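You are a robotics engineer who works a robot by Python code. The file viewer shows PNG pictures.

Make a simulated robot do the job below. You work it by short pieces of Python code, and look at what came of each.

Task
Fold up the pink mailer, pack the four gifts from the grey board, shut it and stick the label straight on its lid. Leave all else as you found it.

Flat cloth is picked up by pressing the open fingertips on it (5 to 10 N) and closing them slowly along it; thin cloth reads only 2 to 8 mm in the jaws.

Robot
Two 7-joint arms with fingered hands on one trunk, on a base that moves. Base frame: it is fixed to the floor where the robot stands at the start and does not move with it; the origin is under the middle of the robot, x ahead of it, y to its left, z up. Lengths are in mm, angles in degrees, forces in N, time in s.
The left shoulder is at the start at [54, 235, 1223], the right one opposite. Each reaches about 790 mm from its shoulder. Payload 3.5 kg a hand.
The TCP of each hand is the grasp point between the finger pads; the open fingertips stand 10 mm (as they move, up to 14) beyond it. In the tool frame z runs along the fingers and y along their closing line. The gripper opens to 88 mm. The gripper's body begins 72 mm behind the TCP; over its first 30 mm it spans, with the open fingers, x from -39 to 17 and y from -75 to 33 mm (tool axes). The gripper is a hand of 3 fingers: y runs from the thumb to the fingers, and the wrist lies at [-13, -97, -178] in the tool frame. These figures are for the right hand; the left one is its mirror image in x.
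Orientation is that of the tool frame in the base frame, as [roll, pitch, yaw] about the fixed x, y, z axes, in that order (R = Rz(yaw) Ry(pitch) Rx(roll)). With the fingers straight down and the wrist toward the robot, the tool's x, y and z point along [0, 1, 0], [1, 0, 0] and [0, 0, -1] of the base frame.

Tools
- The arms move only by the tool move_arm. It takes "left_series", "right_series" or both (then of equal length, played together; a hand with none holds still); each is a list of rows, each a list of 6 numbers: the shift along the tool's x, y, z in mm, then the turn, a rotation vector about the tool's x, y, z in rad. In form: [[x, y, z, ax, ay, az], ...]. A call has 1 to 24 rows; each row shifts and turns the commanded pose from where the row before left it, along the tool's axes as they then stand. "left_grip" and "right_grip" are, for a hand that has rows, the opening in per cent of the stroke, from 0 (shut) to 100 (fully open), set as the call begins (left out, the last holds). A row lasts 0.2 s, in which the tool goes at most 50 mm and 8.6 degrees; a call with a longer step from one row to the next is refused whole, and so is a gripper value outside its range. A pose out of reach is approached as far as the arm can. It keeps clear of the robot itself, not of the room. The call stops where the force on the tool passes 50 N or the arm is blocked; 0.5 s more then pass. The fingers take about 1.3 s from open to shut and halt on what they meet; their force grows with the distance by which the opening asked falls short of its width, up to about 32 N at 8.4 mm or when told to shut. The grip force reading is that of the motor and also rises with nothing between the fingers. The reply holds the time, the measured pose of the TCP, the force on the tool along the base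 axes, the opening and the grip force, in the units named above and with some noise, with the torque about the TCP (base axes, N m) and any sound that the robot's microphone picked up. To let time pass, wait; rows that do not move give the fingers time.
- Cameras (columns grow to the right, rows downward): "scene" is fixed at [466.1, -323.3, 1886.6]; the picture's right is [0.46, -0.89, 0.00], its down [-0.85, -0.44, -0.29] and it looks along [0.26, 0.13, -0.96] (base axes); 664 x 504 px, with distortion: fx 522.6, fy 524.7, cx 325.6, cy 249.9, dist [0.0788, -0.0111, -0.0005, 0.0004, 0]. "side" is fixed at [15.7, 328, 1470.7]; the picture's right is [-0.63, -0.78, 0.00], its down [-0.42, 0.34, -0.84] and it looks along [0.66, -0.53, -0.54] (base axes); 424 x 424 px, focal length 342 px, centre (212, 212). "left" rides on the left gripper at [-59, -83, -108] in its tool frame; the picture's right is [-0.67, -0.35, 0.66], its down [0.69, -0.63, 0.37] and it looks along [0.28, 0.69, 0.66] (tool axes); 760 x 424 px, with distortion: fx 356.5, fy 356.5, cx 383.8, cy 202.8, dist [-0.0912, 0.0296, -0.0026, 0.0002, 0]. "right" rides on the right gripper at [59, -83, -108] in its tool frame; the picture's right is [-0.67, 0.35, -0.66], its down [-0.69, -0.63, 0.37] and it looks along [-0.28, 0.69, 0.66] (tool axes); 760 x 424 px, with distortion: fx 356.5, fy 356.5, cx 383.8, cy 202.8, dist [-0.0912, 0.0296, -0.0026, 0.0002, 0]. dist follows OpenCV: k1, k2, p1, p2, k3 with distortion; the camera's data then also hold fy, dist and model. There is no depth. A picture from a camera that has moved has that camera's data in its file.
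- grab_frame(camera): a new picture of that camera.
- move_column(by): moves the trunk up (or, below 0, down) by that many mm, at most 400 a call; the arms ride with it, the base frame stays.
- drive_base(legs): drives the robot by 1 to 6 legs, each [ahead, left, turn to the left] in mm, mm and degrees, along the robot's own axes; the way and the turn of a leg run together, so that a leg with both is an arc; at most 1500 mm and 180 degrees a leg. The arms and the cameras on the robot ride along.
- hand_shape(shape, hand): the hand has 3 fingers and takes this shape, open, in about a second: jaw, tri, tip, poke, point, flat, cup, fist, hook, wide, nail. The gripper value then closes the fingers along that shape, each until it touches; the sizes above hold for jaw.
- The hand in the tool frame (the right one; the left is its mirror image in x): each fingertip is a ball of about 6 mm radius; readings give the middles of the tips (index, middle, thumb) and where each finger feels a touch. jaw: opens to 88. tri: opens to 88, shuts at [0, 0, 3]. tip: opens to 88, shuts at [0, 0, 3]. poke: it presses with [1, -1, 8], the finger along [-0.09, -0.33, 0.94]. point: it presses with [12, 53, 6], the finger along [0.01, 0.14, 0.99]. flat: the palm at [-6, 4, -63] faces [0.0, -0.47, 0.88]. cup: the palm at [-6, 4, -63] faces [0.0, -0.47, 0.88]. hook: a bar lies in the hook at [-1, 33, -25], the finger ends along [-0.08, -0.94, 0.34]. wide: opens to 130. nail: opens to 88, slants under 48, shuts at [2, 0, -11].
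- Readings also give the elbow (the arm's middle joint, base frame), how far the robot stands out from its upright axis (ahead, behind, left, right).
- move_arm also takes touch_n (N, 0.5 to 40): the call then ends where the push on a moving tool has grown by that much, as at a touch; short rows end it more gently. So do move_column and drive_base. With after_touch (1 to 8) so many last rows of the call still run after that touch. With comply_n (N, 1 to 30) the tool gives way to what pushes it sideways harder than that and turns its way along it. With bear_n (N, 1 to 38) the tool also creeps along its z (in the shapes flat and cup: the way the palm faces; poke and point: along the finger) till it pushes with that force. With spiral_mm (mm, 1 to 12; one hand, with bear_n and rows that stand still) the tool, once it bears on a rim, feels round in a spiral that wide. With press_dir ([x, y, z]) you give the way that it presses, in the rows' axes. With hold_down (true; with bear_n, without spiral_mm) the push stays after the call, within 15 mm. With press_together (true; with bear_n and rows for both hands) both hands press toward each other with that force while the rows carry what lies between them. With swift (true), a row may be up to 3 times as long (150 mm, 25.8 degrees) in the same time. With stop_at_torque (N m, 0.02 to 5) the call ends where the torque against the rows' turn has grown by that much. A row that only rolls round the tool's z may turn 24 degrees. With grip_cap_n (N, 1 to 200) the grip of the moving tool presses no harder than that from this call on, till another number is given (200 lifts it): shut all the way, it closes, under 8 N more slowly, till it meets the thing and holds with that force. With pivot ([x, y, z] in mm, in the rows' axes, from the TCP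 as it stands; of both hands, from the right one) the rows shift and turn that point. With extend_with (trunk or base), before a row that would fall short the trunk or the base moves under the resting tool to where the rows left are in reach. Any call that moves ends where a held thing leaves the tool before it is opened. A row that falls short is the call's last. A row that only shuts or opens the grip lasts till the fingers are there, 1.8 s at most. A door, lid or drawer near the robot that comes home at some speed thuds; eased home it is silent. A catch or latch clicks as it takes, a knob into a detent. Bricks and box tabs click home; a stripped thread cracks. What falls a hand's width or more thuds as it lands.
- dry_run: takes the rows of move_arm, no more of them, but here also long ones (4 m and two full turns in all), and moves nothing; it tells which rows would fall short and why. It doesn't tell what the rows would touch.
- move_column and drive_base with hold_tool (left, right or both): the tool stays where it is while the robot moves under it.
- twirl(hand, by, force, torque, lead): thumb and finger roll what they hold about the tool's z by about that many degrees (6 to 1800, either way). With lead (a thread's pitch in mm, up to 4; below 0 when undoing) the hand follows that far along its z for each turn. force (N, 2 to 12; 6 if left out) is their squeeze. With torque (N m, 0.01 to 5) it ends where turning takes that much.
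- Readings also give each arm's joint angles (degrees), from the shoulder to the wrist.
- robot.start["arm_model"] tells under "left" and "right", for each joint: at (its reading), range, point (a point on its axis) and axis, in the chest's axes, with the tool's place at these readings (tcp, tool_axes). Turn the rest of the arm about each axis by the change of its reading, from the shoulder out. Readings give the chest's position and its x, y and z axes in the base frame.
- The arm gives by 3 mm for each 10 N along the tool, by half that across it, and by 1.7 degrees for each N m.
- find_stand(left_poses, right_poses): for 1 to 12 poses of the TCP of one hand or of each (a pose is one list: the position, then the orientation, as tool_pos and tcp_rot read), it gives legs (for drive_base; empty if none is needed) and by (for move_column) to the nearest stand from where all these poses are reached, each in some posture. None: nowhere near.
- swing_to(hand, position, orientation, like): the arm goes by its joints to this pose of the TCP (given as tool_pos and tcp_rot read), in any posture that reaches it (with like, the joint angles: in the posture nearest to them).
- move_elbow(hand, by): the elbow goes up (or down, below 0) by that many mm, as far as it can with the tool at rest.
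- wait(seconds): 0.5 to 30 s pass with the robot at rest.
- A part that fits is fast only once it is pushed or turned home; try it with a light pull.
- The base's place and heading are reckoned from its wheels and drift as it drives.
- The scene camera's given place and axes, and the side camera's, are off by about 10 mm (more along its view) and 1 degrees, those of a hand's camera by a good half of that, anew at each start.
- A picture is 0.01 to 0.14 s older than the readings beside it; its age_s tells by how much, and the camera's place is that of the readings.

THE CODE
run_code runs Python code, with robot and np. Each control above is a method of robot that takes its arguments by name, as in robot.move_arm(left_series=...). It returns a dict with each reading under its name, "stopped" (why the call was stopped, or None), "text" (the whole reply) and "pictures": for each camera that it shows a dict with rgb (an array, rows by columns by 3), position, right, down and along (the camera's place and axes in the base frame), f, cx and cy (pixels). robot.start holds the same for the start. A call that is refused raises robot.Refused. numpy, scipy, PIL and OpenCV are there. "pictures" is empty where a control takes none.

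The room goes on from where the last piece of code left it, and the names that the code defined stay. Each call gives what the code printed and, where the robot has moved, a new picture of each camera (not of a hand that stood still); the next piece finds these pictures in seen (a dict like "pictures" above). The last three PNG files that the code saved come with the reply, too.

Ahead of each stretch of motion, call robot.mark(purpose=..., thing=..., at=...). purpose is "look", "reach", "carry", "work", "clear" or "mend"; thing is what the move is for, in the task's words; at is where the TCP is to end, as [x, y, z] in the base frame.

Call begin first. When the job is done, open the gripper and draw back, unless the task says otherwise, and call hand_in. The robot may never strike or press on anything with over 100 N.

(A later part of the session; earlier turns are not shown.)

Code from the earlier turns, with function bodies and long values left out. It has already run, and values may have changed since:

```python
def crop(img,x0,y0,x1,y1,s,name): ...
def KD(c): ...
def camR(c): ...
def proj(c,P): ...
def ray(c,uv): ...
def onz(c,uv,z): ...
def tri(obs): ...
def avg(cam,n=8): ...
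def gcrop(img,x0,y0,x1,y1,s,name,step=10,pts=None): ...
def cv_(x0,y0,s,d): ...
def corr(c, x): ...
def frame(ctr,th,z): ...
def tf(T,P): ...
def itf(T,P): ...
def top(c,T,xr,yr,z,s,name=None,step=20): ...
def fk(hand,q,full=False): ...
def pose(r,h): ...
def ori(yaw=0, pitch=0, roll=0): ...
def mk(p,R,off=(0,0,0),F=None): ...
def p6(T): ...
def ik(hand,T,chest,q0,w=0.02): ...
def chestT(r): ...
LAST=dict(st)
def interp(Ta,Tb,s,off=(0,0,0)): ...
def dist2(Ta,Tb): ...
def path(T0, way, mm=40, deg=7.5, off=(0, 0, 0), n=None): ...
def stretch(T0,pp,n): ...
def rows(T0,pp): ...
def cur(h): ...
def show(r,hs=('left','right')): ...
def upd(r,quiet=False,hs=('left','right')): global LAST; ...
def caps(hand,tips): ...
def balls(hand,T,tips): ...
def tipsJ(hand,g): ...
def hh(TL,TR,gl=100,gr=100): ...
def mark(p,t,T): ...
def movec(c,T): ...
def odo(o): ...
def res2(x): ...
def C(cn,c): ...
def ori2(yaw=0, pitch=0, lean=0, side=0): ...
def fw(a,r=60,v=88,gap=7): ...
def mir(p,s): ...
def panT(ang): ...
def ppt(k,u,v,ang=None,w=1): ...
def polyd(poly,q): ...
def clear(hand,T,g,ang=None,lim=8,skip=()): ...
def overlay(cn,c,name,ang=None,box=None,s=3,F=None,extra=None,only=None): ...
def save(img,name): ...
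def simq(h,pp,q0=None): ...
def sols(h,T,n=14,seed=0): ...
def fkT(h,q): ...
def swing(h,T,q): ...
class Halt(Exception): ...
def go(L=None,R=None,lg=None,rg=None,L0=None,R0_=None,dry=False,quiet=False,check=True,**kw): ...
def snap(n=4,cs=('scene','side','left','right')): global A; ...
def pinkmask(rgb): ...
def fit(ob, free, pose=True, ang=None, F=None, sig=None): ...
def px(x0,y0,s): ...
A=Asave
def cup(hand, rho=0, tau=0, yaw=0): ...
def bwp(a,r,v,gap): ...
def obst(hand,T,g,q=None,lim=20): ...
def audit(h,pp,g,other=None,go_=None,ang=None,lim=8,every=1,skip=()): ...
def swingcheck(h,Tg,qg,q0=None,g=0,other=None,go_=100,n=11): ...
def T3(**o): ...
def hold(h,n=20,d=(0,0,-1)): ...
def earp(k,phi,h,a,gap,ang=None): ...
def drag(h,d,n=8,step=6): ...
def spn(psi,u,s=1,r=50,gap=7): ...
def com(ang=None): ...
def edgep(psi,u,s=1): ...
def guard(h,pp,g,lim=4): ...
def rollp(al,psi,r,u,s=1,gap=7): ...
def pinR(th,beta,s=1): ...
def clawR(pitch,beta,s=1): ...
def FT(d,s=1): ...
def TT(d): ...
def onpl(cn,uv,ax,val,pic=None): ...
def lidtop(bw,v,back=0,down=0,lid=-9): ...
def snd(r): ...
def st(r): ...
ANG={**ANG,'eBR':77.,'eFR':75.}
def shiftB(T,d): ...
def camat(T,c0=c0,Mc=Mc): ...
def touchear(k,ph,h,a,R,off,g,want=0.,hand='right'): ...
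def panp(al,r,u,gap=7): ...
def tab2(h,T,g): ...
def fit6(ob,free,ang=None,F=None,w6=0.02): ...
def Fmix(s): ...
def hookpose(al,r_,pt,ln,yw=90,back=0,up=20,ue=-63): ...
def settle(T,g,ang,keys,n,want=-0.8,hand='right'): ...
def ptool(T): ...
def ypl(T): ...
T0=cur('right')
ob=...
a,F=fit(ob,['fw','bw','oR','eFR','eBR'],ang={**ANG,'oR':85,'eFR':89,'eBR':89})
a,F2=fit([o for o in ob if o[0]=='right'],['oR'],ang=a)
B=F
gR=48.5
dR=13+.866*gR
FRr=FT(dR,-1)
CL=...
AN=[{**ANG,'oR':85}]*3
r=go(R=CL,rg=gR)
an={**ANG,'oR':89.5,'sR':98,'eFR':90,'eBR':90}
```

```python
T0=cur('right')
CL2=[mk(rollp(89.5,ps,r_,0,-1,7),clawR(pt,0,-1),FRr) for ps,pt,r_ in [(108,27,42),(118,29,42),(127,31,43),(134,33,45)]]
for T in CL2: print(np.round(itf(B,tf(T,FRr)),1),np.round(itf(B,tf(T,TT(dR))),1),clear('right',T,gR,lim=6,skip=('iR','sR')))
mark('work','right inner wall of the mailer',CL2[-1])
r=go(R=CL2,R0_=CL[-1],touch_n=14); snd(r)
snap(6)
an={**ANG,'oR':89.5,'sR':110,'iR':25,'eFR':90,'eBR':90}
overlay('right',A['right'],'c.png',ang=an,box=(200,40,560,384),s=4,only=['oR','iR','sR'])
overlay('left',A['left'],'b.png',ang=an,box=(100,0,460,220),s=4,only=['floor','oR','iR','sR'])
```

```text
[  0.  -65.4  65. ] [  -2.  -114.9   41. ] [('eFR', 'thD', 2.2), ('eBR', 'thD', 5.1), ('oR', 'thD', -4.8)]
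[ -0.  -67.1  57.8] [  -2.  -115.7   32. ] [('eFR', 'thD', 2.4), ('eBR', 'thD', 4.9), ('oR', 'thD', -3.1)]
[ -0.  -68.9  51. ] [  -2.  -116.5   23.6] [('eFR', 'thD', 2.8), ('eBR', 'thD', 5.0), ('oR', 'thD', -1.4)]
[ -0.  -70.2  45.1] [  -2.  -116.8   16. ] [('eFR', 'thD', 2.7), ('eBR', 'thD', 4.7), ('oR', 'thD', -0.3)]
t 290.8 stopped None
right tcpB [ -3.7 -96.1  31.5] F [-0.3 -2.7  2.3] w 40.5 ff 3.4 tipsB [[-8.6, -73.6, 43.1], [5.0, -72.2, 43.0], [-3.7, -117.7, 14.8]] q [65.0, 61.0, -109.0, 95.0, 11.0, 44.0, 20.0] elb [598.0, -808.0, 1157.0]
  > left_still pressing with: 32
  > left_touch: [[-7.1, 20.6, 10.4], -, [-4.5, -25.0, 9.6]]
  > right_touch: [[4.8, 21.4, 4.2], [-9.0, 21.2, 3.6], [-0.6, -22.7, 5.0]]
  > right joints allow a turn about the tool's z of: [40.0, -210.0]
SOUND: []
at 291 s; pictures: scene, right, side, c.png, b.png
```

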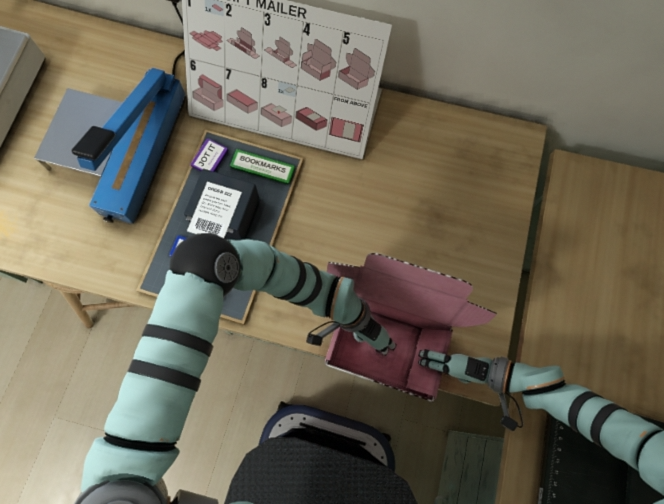

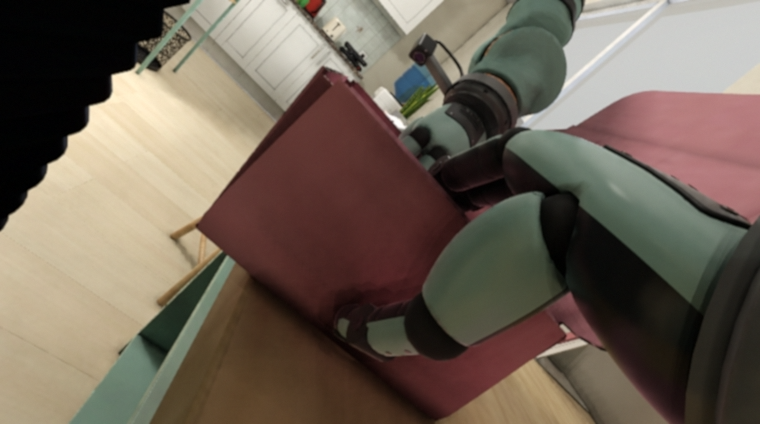

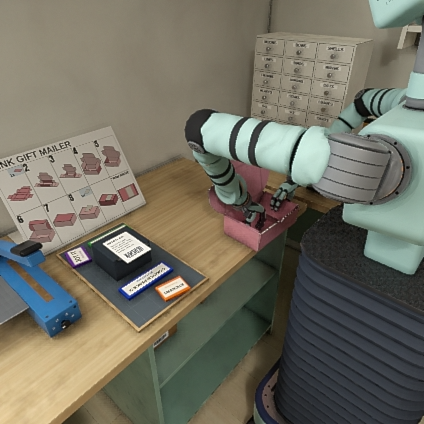

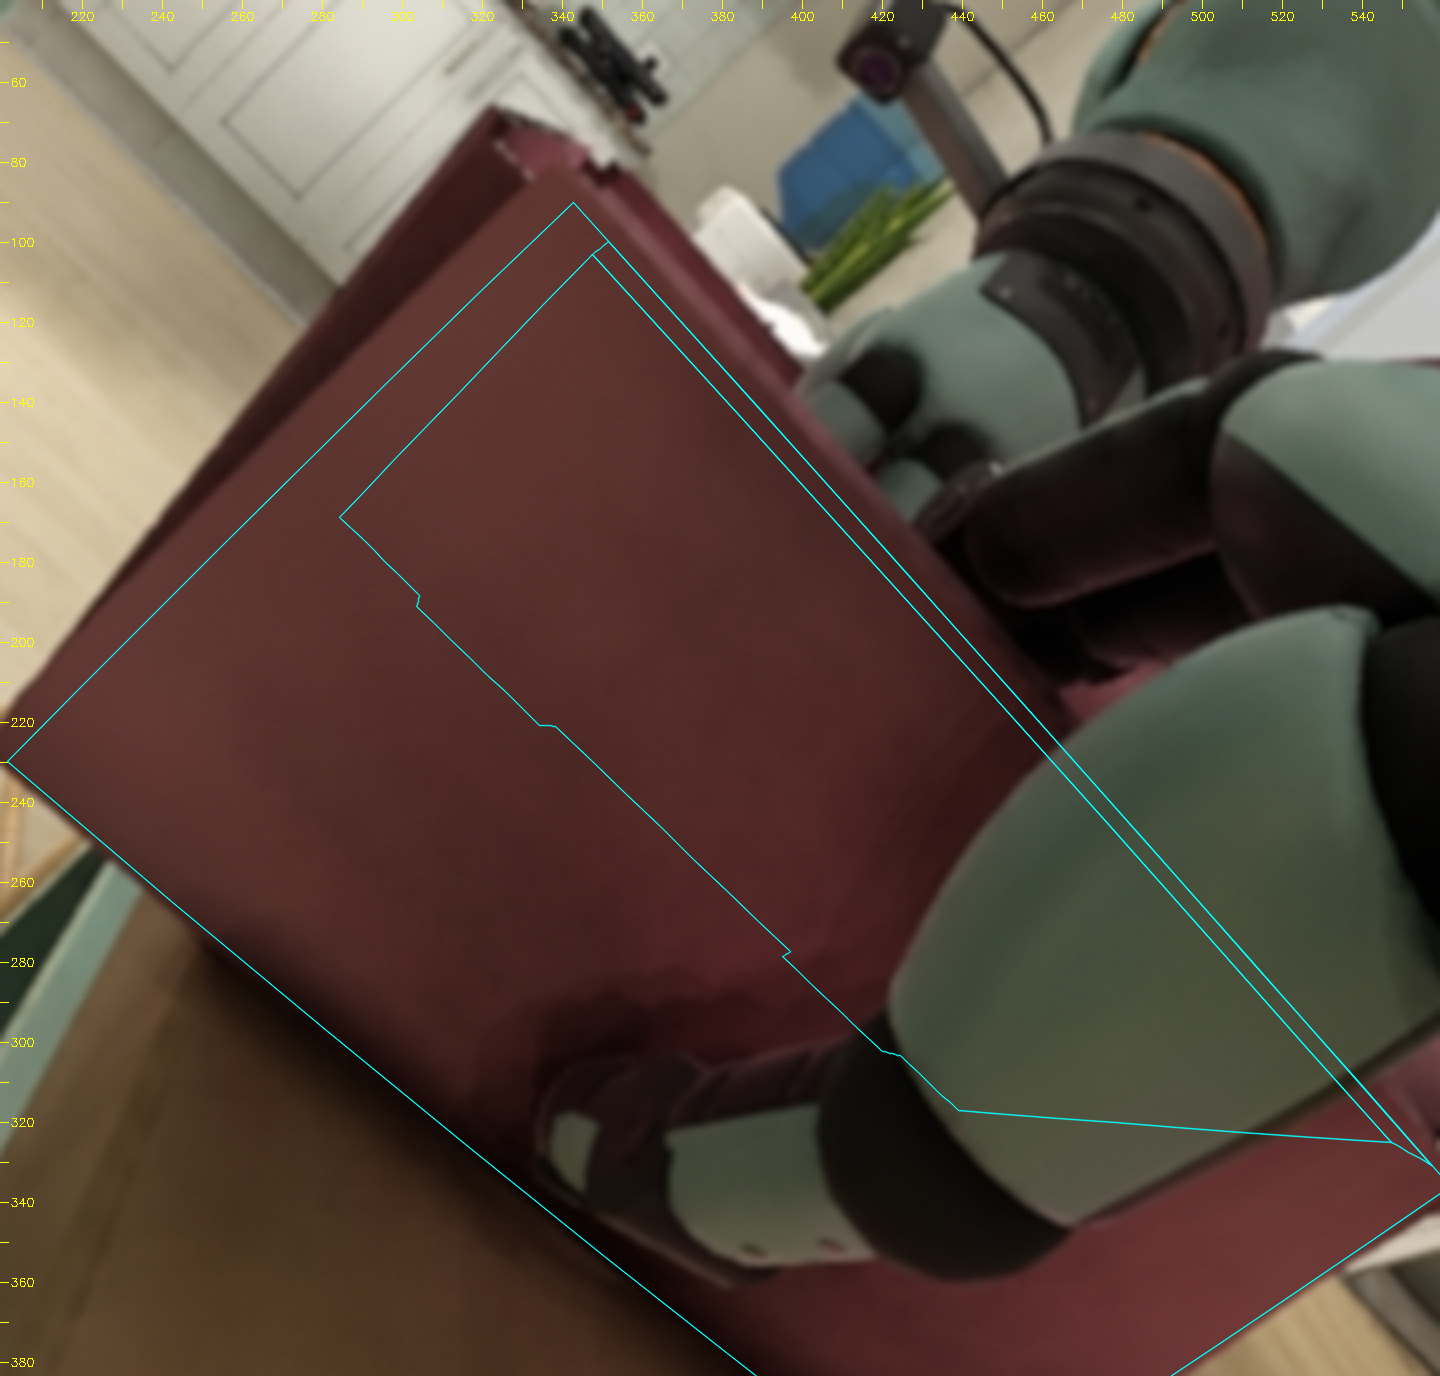

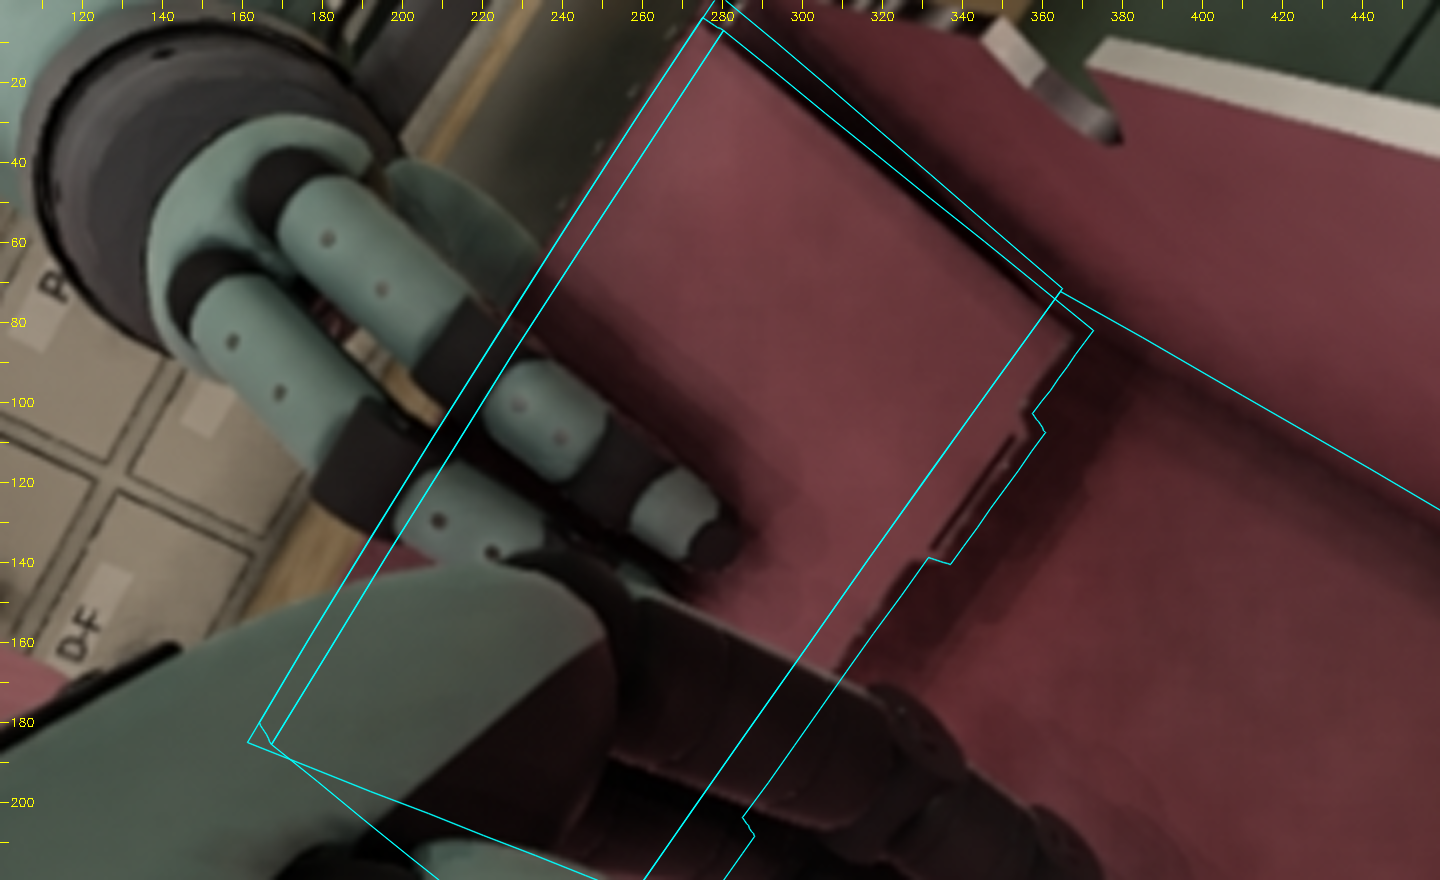

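```python
T0=cur('right')
CL3=[mk((-3,v,z),clawR(pt,0,-1)) for v,z,pt in [(-98.5,29.5,26),(-101,27,18),(-103,25,11),(-104,24,4)]]
mark('work','right inner wall of the mailer',CL3[-1])
r=go(R=CL3+[CL3[-1]]*4,rg=0,grip_cap_n=24); snd(r)
snap(6)
an={**ANG,'oR':89.5,'sR':80,'iR':100,'eFR':90,'eBR':90}
overlay('right',A['right'],'c.png',ang=an,box=(200,0,560,384),s=4,only=['oR','iR','sR'])
overlay('left',A['left'],'b.png',ang=an,box=(100,0,460,220),s=4,only=['floor','oR','iR','sR'])
```

```text
t 293.0 stopped None
right tcpB [  -1.9 -104.5   22.5] F [-0.7 -3.  -0.1] w 13.6 ff 21.4 tipsB [[-6.6, -96.1, 22.6], [6.1, -95.1, 22.1], [-3.6, -113.5, 20.9]] q [89.0, 55.0, -129.0, 106.0, 15.0, 13.0, 44.0] elb [640.0, -745.0, 1236.0]
  > left_mean force: [1.41, -2.23, 31.16]
  > left_still pressing with: 32
  > left_touch: [[-7.9, 15.2, 8.6], [7.8, 14.1, 9.2], [-0.7, -13.2, 9.0]]
  > right_mean force: [-0.72, -0.64, 0.73]
  > right_touch: [[5.3, 3.8, 1.5], [-9.2, 4.2, 1.4], [1.3, -5.5, 0.8]]
  > right joints allow a turn about the tool's z of: [160.0, -240.0]
SOUND: []
at 293 s; pictures: scene, right, side, c.png, b.png
```

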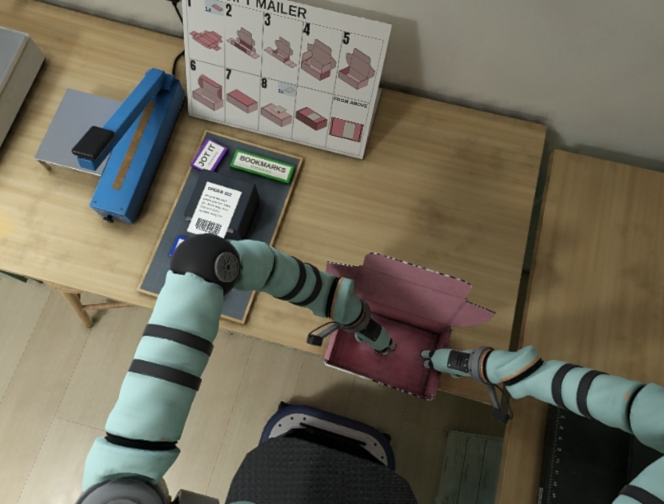

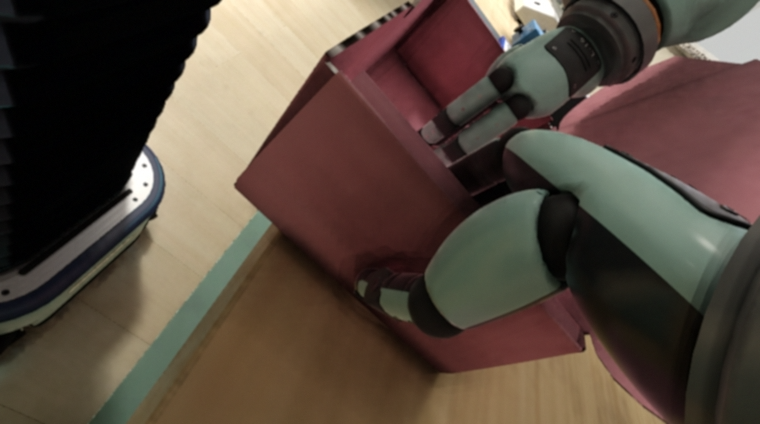

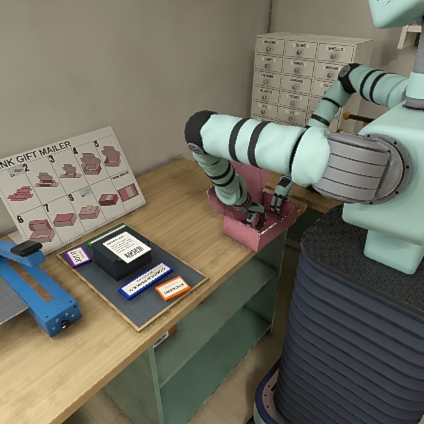

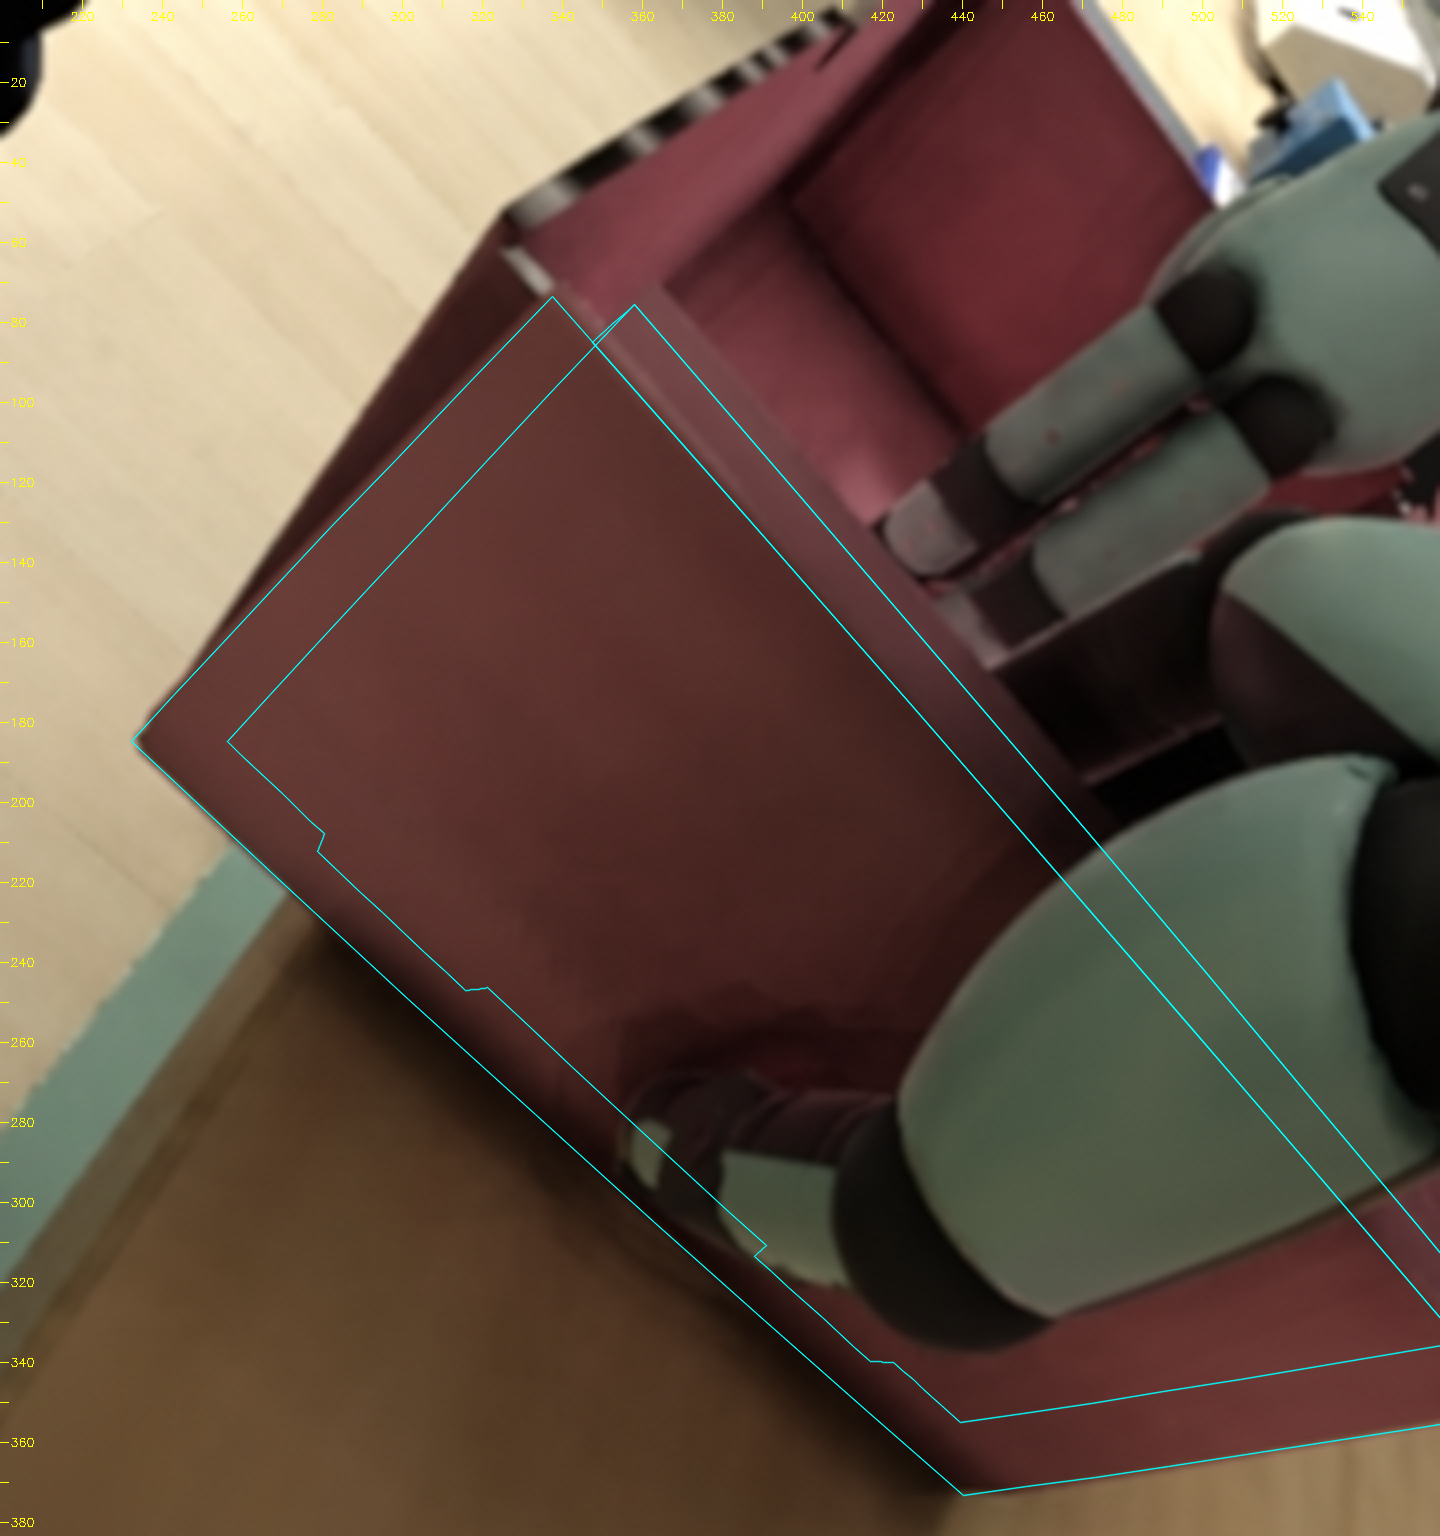

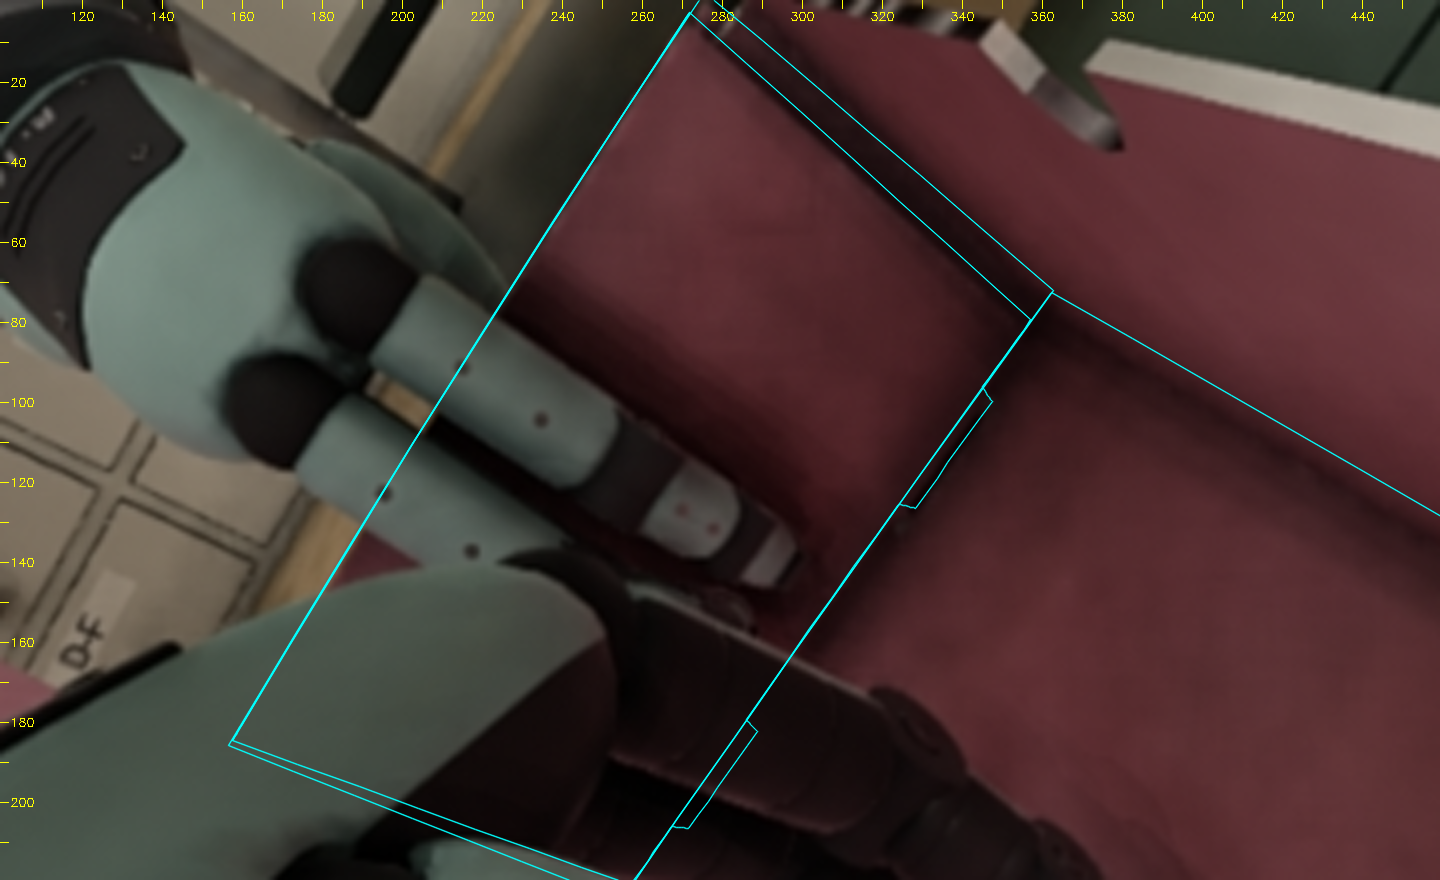

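```python
r=upd(robot.move_arm(right_series=[[0]*6]*3,right_grip=0,grip_cap_n=32),hs=('right',)); snd(r)
snap(10,('left',)); im=A['left']['rgb'].astype(float); g1=(255*(im/255)**0.55).clip(0,255).astype(np.uint8)
r=upd(robot.move_arm(right_series=[[0]*6]*2,right_grip=24),hs=('right',)); snd(r)
snap(10,('left','right')); im=A['left']['rgb'].astype(float); g2=(255*(im/255)**0.55).clip(0,255).astype(np.uint8)
save(np.hstack([gcrop(g1,290,60,380,170,8,'/tmp/t.png',5),gcrop(g2,290,60,380,170,8,'/tmp/t.png',5)]),'a.png')
gcrop(A['right']['rgb'],310,40,390,120,13,'b.png',5);
```

```text
t 294.1 stopped None
right tcpB [  -3.1 -103.5   23.3] F [-1.3 -4.   0.6] w 8.0 ff 30.8 tipsB [[-7.0, -96.0, 21.8], [5.6, -96.5, 22.4], [-2.9, -112.4, 22.6]] q [90.0, 55.0, -130.0, 106.0, 15.0, 13.0, 44.0] elb [636.0, -747.0, 1233.0]
  > left_mean force: [1.99, -5.14, 33.02]
  > left_still pressing with: 32
  > left_touch: [[-8.0, 14.3, 9.8], [7.8, 17.2, 10.1], [-4.6, -21.3, 10.1]]
  > right_mean force: [-0.17, -2.77, 0.32]
  > right_touch: [[4.4, 4.3, 2.2], [-8.6, 3.5, 1.0], [0.1, -6.4, 2.1]]
  > right joints allow a turn about the tool's z of: [160.0, -240.0]
SOUND: []
t 295.7 stopped None
right tcpB [  -2.4 -103.1   23.4] F [ 0.7 -1.1  0.7] w 22.8 ff 0.0 tipsB [[-7.7, -86.6, 22.2], [6.6, -86.2, 21.7], [-1.5, -121.0, 19.6]] q [89.0, 55.0, -129.0, 106.0, 15.0, 13.0, 44.0] elb [639.0, -751.0, 1233.0]
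  > left_mean force: [1.0, -2.54, 32.36]
  > left_still pressing with: 32
  > left_touch: [[-9.5, 20.5, 9.9], [8.1, 17.1, 10.3], [-5.0, -22.0, 10.0]]
  > right_mean force: [-0.14, -1.06, 0.3]
  > right joints allow a turn about the tool's z of: [160.0, -240.0]
SOUND: []
at 296 s; pictures: scene, right, side, a.png, b.png
```

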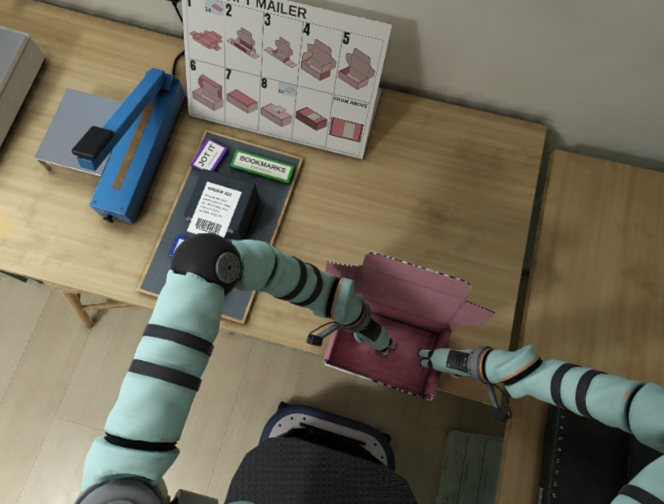

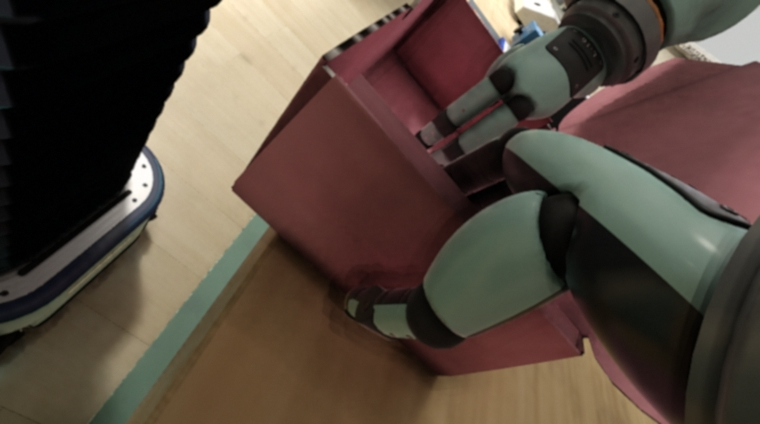

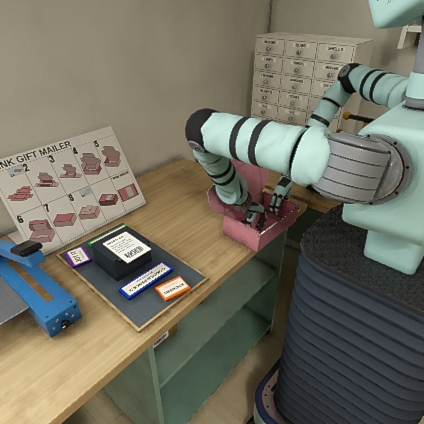

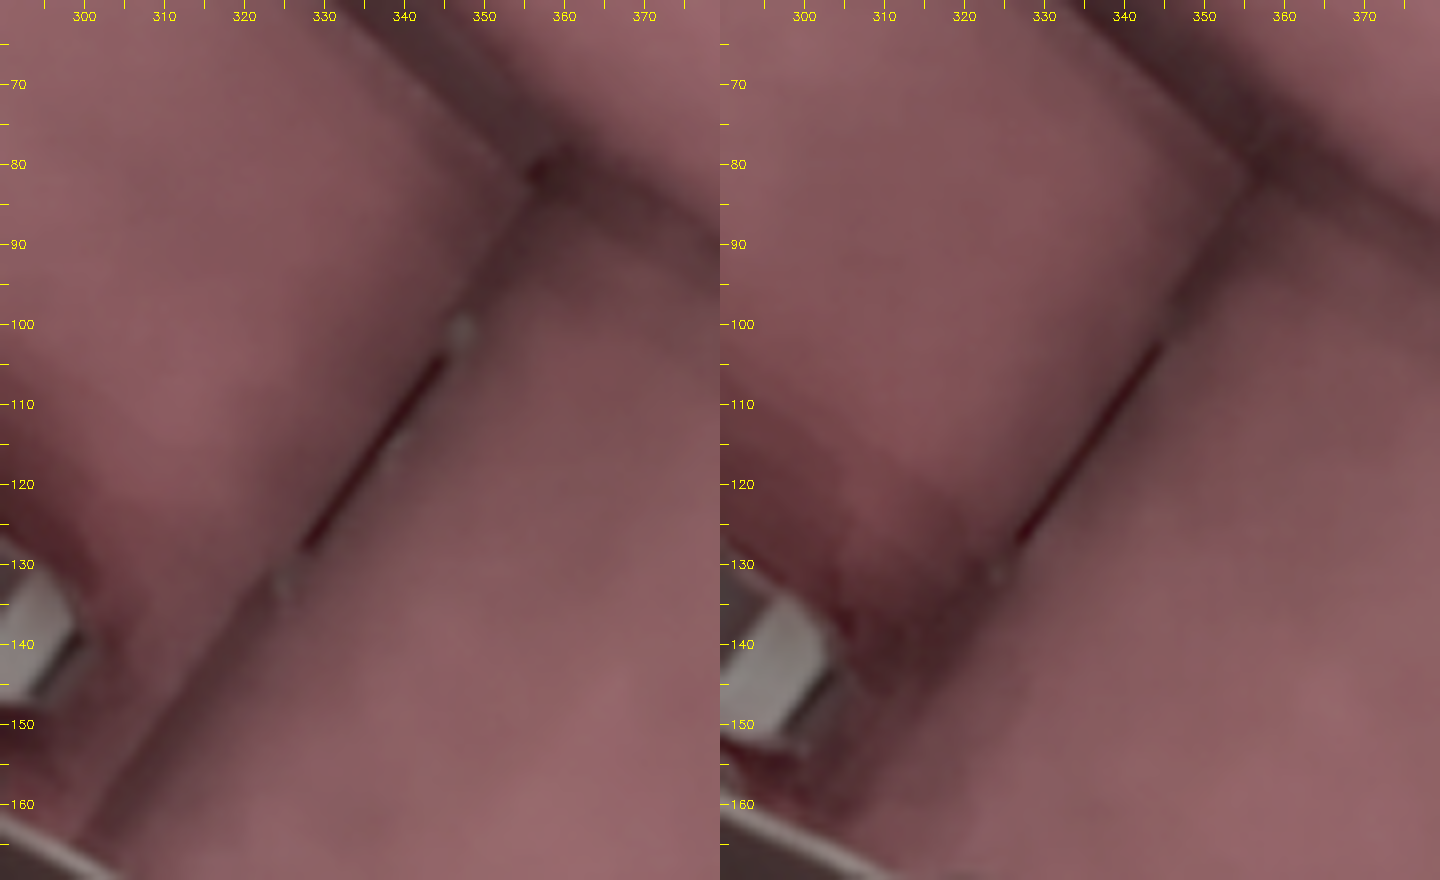

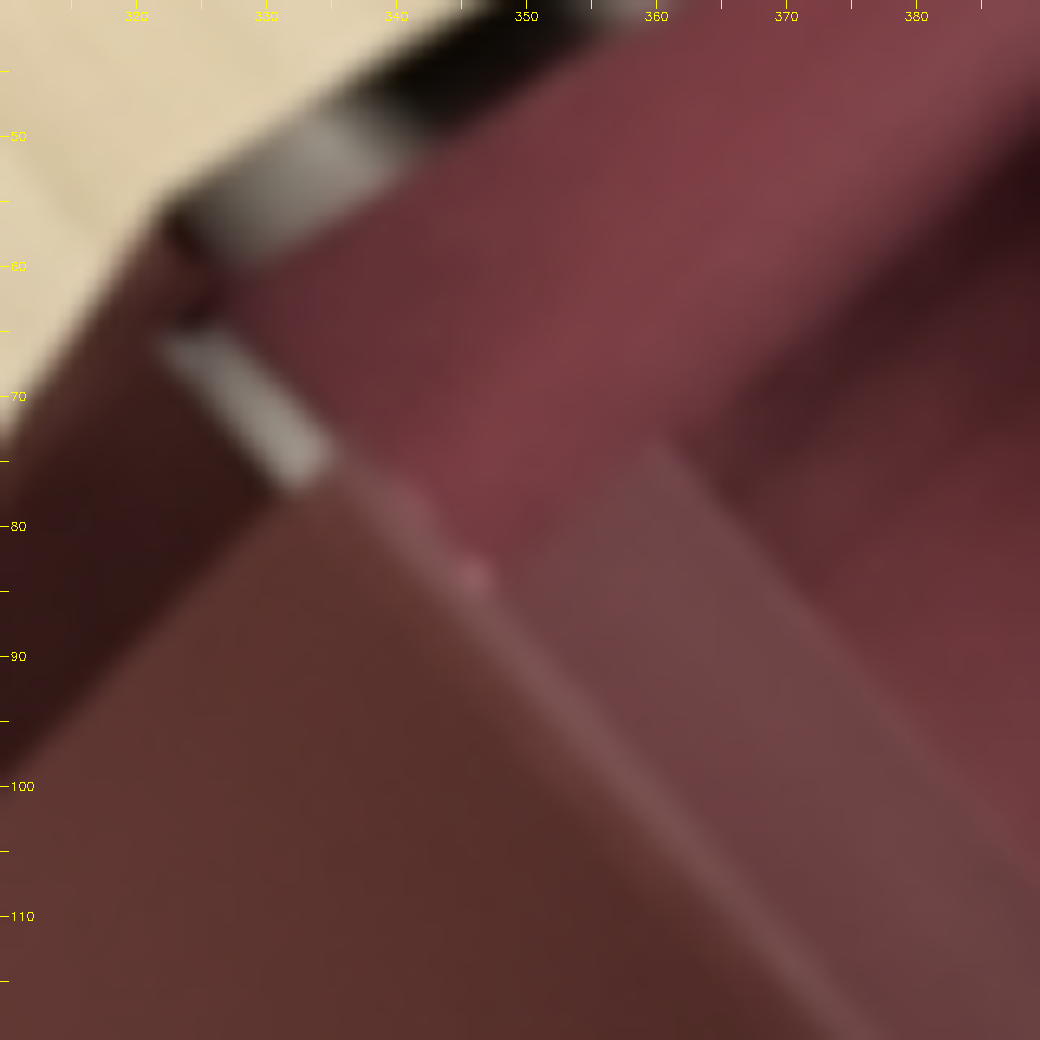

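```python
cprev=C('right',A['right'])
T0=cur('right'); ftr=np.array(LAST['right_fingertips'])[:2].mean(0); print(ftr)
Rp_=mk((0,-101.5,86),clawR(0,0,-1),ftr)
WR=path(T0,[shiftB(T0,(0,0,36)),mk((0,-89,86),clawR(0,0,-1),ftr),(Rp_,13)],40)
mark('reach','top of the right side wall',Rp_)
r=go(R=WR); snd(r)
snap(8,('right','left'))
cr=C('right',A['right']); x,y=proj(cr,tf(B,[[-63,-105,73]]))[0].astype(int)
gcrop(A['right']['rgb'],x-35,y-35,x+35,y+35,15,'a.png',5);
```

```text
[-1.95 16.5   2.65]
t 296.8 stopped None
right tcpB [  -2.4 -117.7   88.8] F [ 0.3 -0.5  0.1] w 22.9 ff 0.0 tipsB [[-7.5, -101.3, 86.4], [6.8, -101.2, 86.0], [-1.7, -135.9, 86.3]] q [107.0, 57.0, -140.0, 115.0, 16.0, 13.0, 51.0] elb [629.0, -736.0, 1313.0]
  > left_still pressing with: 32
  > left_touch: [[-8.3, 19.4, 9.4], [6.9, 17.6, 10.4], [0.1, -30.1, 9.7]]
  > right joints allow a turn about the tool's z of: [110.0, -250.0]
SOUND: []
at 297 s; pictures: scene, right, side, a.png
```

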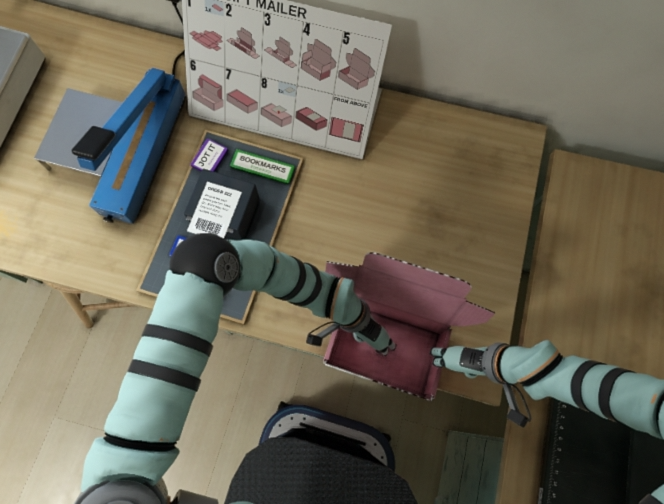

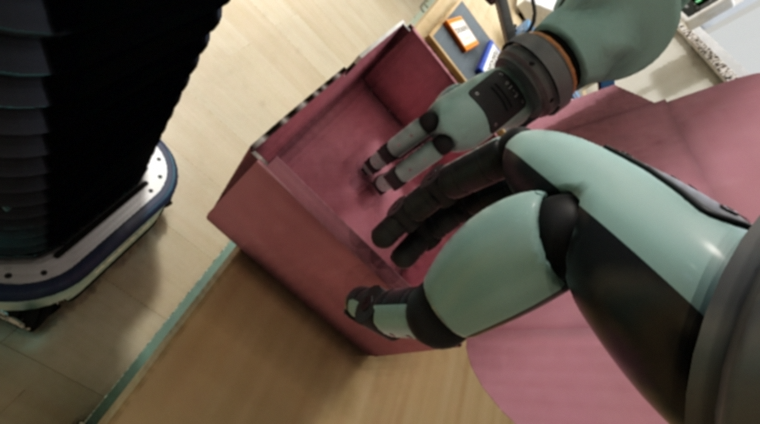

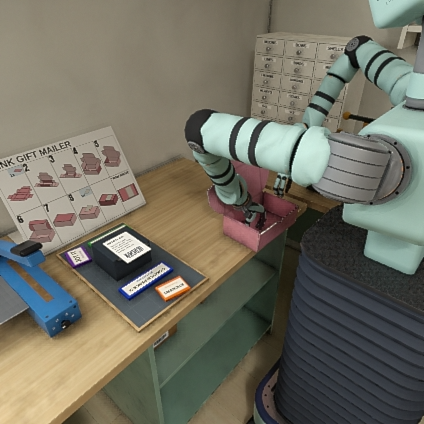

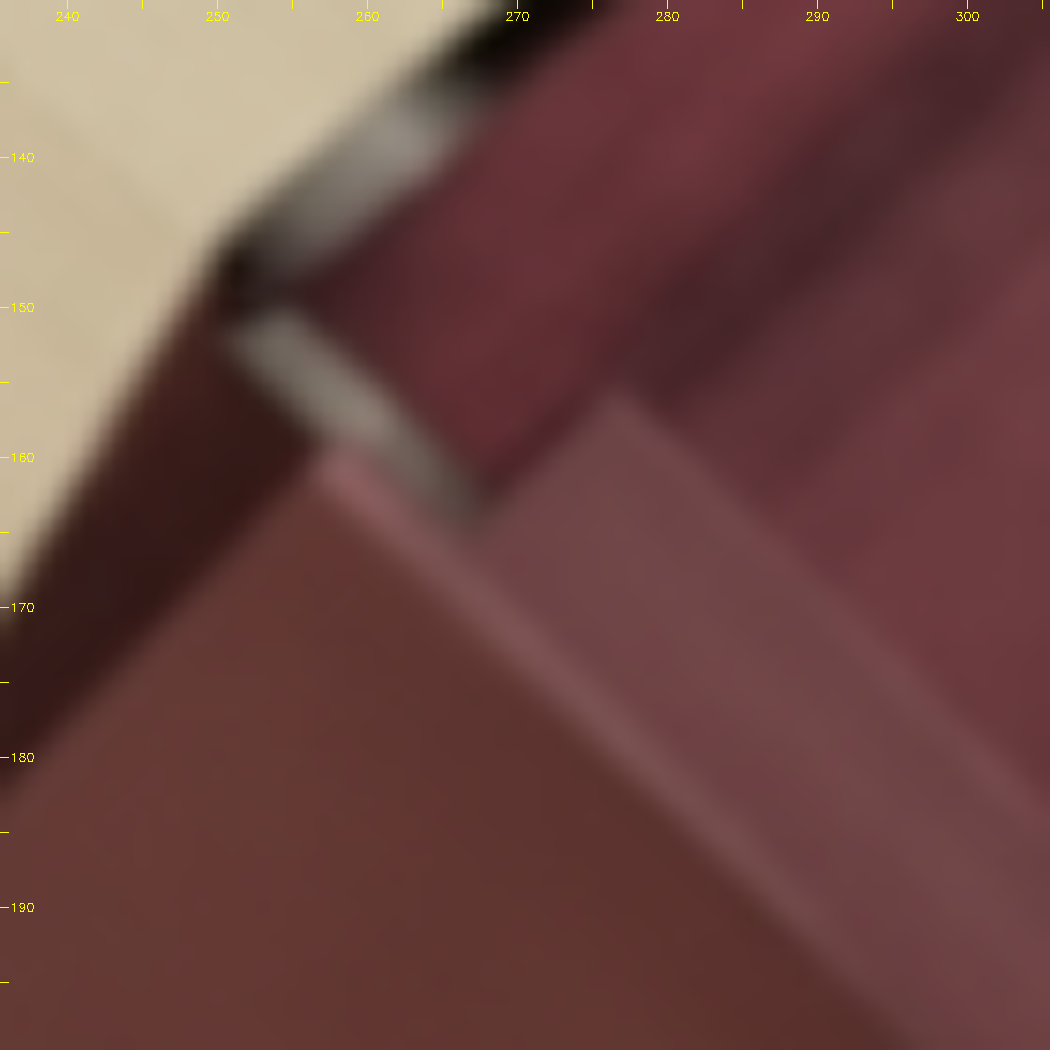

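```python
for nm,p1,p2 in [('spine inner',(360,73),(276.5,155.3)),('spine outer',(348,85.5),(267,165.5)),('wall outer top',(332,78),(256.3,160.8)),('fw top inner',(328,60),(254.5,149))]:
    P_,e=tri([(cprev,np.array(p1)),(cr,np.array(p2))]); print(nm,np.round(itf(B,P_),1),np.round(np.abs(e).max(),1))
print(np.round(onpl('right',(276.5,155.3),2,73),1),np.round(onpl('right',(351,222),2,73),1))
```

```text
spine inner [-64.2 -98.8  72.5] 0.6
spine outer [ -63.9 -104.5   70.2] 0.7
wall outer top [ -68.3 -105.3   68.4] 0.7
fw top inner [ -72.6 -102.5   69.6] 0.2
[-64.5 -99.2  73. ] [-19.6 -96.2  73. ]
at 297 s; pictures: none, as the robot has not moved
```

```python
T0=cur('right'); T1=shiftB(T0,(0,1.8,-5))
mark('work','top of the right side wall',shiftB(T0,(0,1.8,-10)))
pd=[float(v) for v in T0[:3,:3].T@np.array([0,0,-1.])]
r=go(R=[T1]*6,bear_n=28,press_dir=pd); snd(r)
```

```text
t 298.5 stopped None
right tcpB [  -1.6 -111.5   76.3] F [-0.1  4.4 29.5] w 23.3 ff 0.1 tipsB [[-6.7, -95.0, 74.0], [7.4, -98.0, 76.1], [-0.8, -129.6, 73.6]] q [103.0, 57.0, -137.0, 114.0, 16.0, 12.0, 50.0] elb [634.0, -740.0, 1295.0]
  > left_mean force: [2.91, -1.08, 32.38]
  > left_still pressing with: 32
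  > left_touch: [[-7.9, 19.5, 10.2], [6.2, 12.7, 10.1], -]
  > right_mean force: [-0.06, 4.02, 20.34]
  > right_touch: [-, [-7.6, 11.1, 6.7], -]
  > right joints allow a turn about the tool's z of: [120.0, -250.0]
  > heard: click, click
SOUND: ['heard: click, click']
at 299 s; pictures: scene, right, left, side
```

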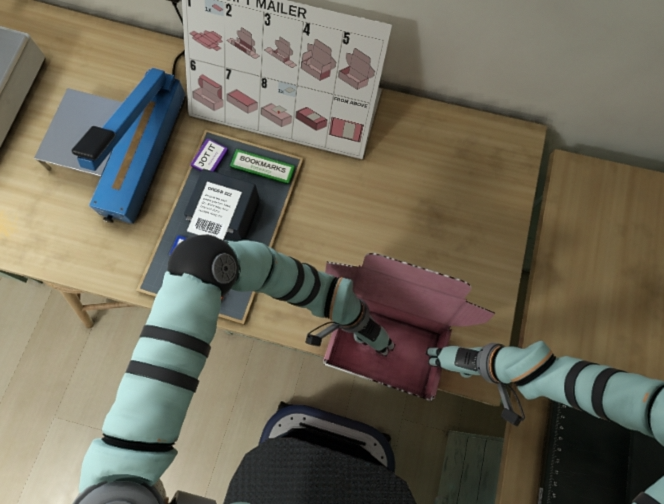

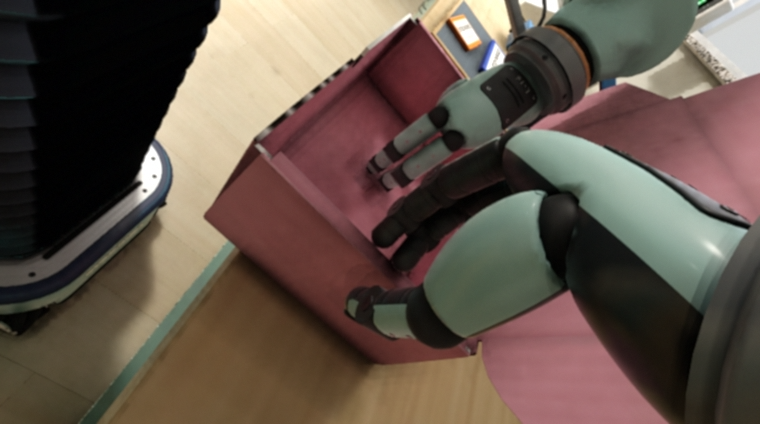

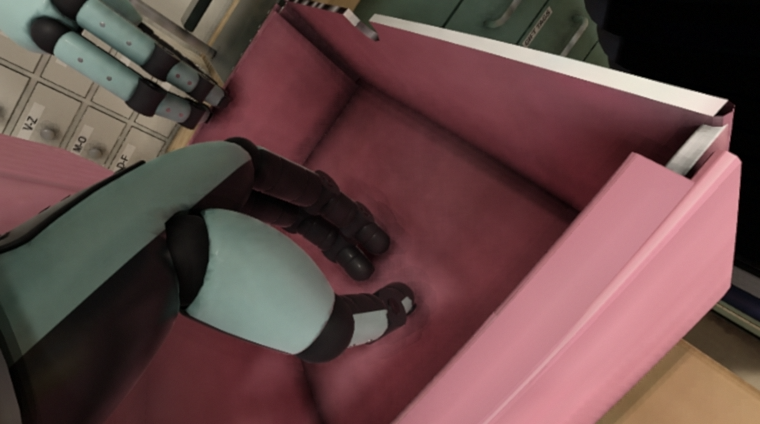

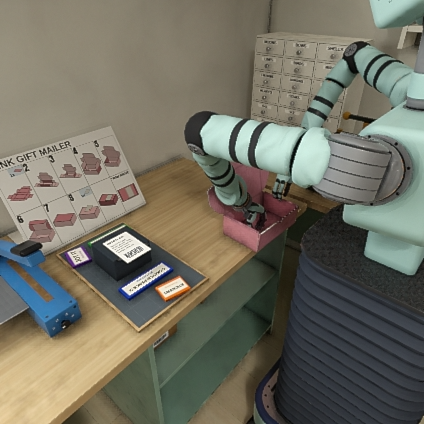

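```python
ANG.update(oR=90,sR=90,iR=90,eFR=90,eBR=90,oL=90,sL=90,iL=90)
snap(12)
overlay('scene',A['scene'],'a.png',box=(310,235,530,420),s=6,only=['lid','tuck','wL','wR','bw','fw','sL','sR'])
overlay('side',A['side'],'b.png',box=(190,140,330,270),s=9,only=['lid','tuck','wL','wR','bw','fw','sL','sR'])
gcrop(A['scene']['rgb'],180,0,400,165,6,'c.png',20);
```

```text
at 299 s; pictures: a.png, b.png, c.png
```

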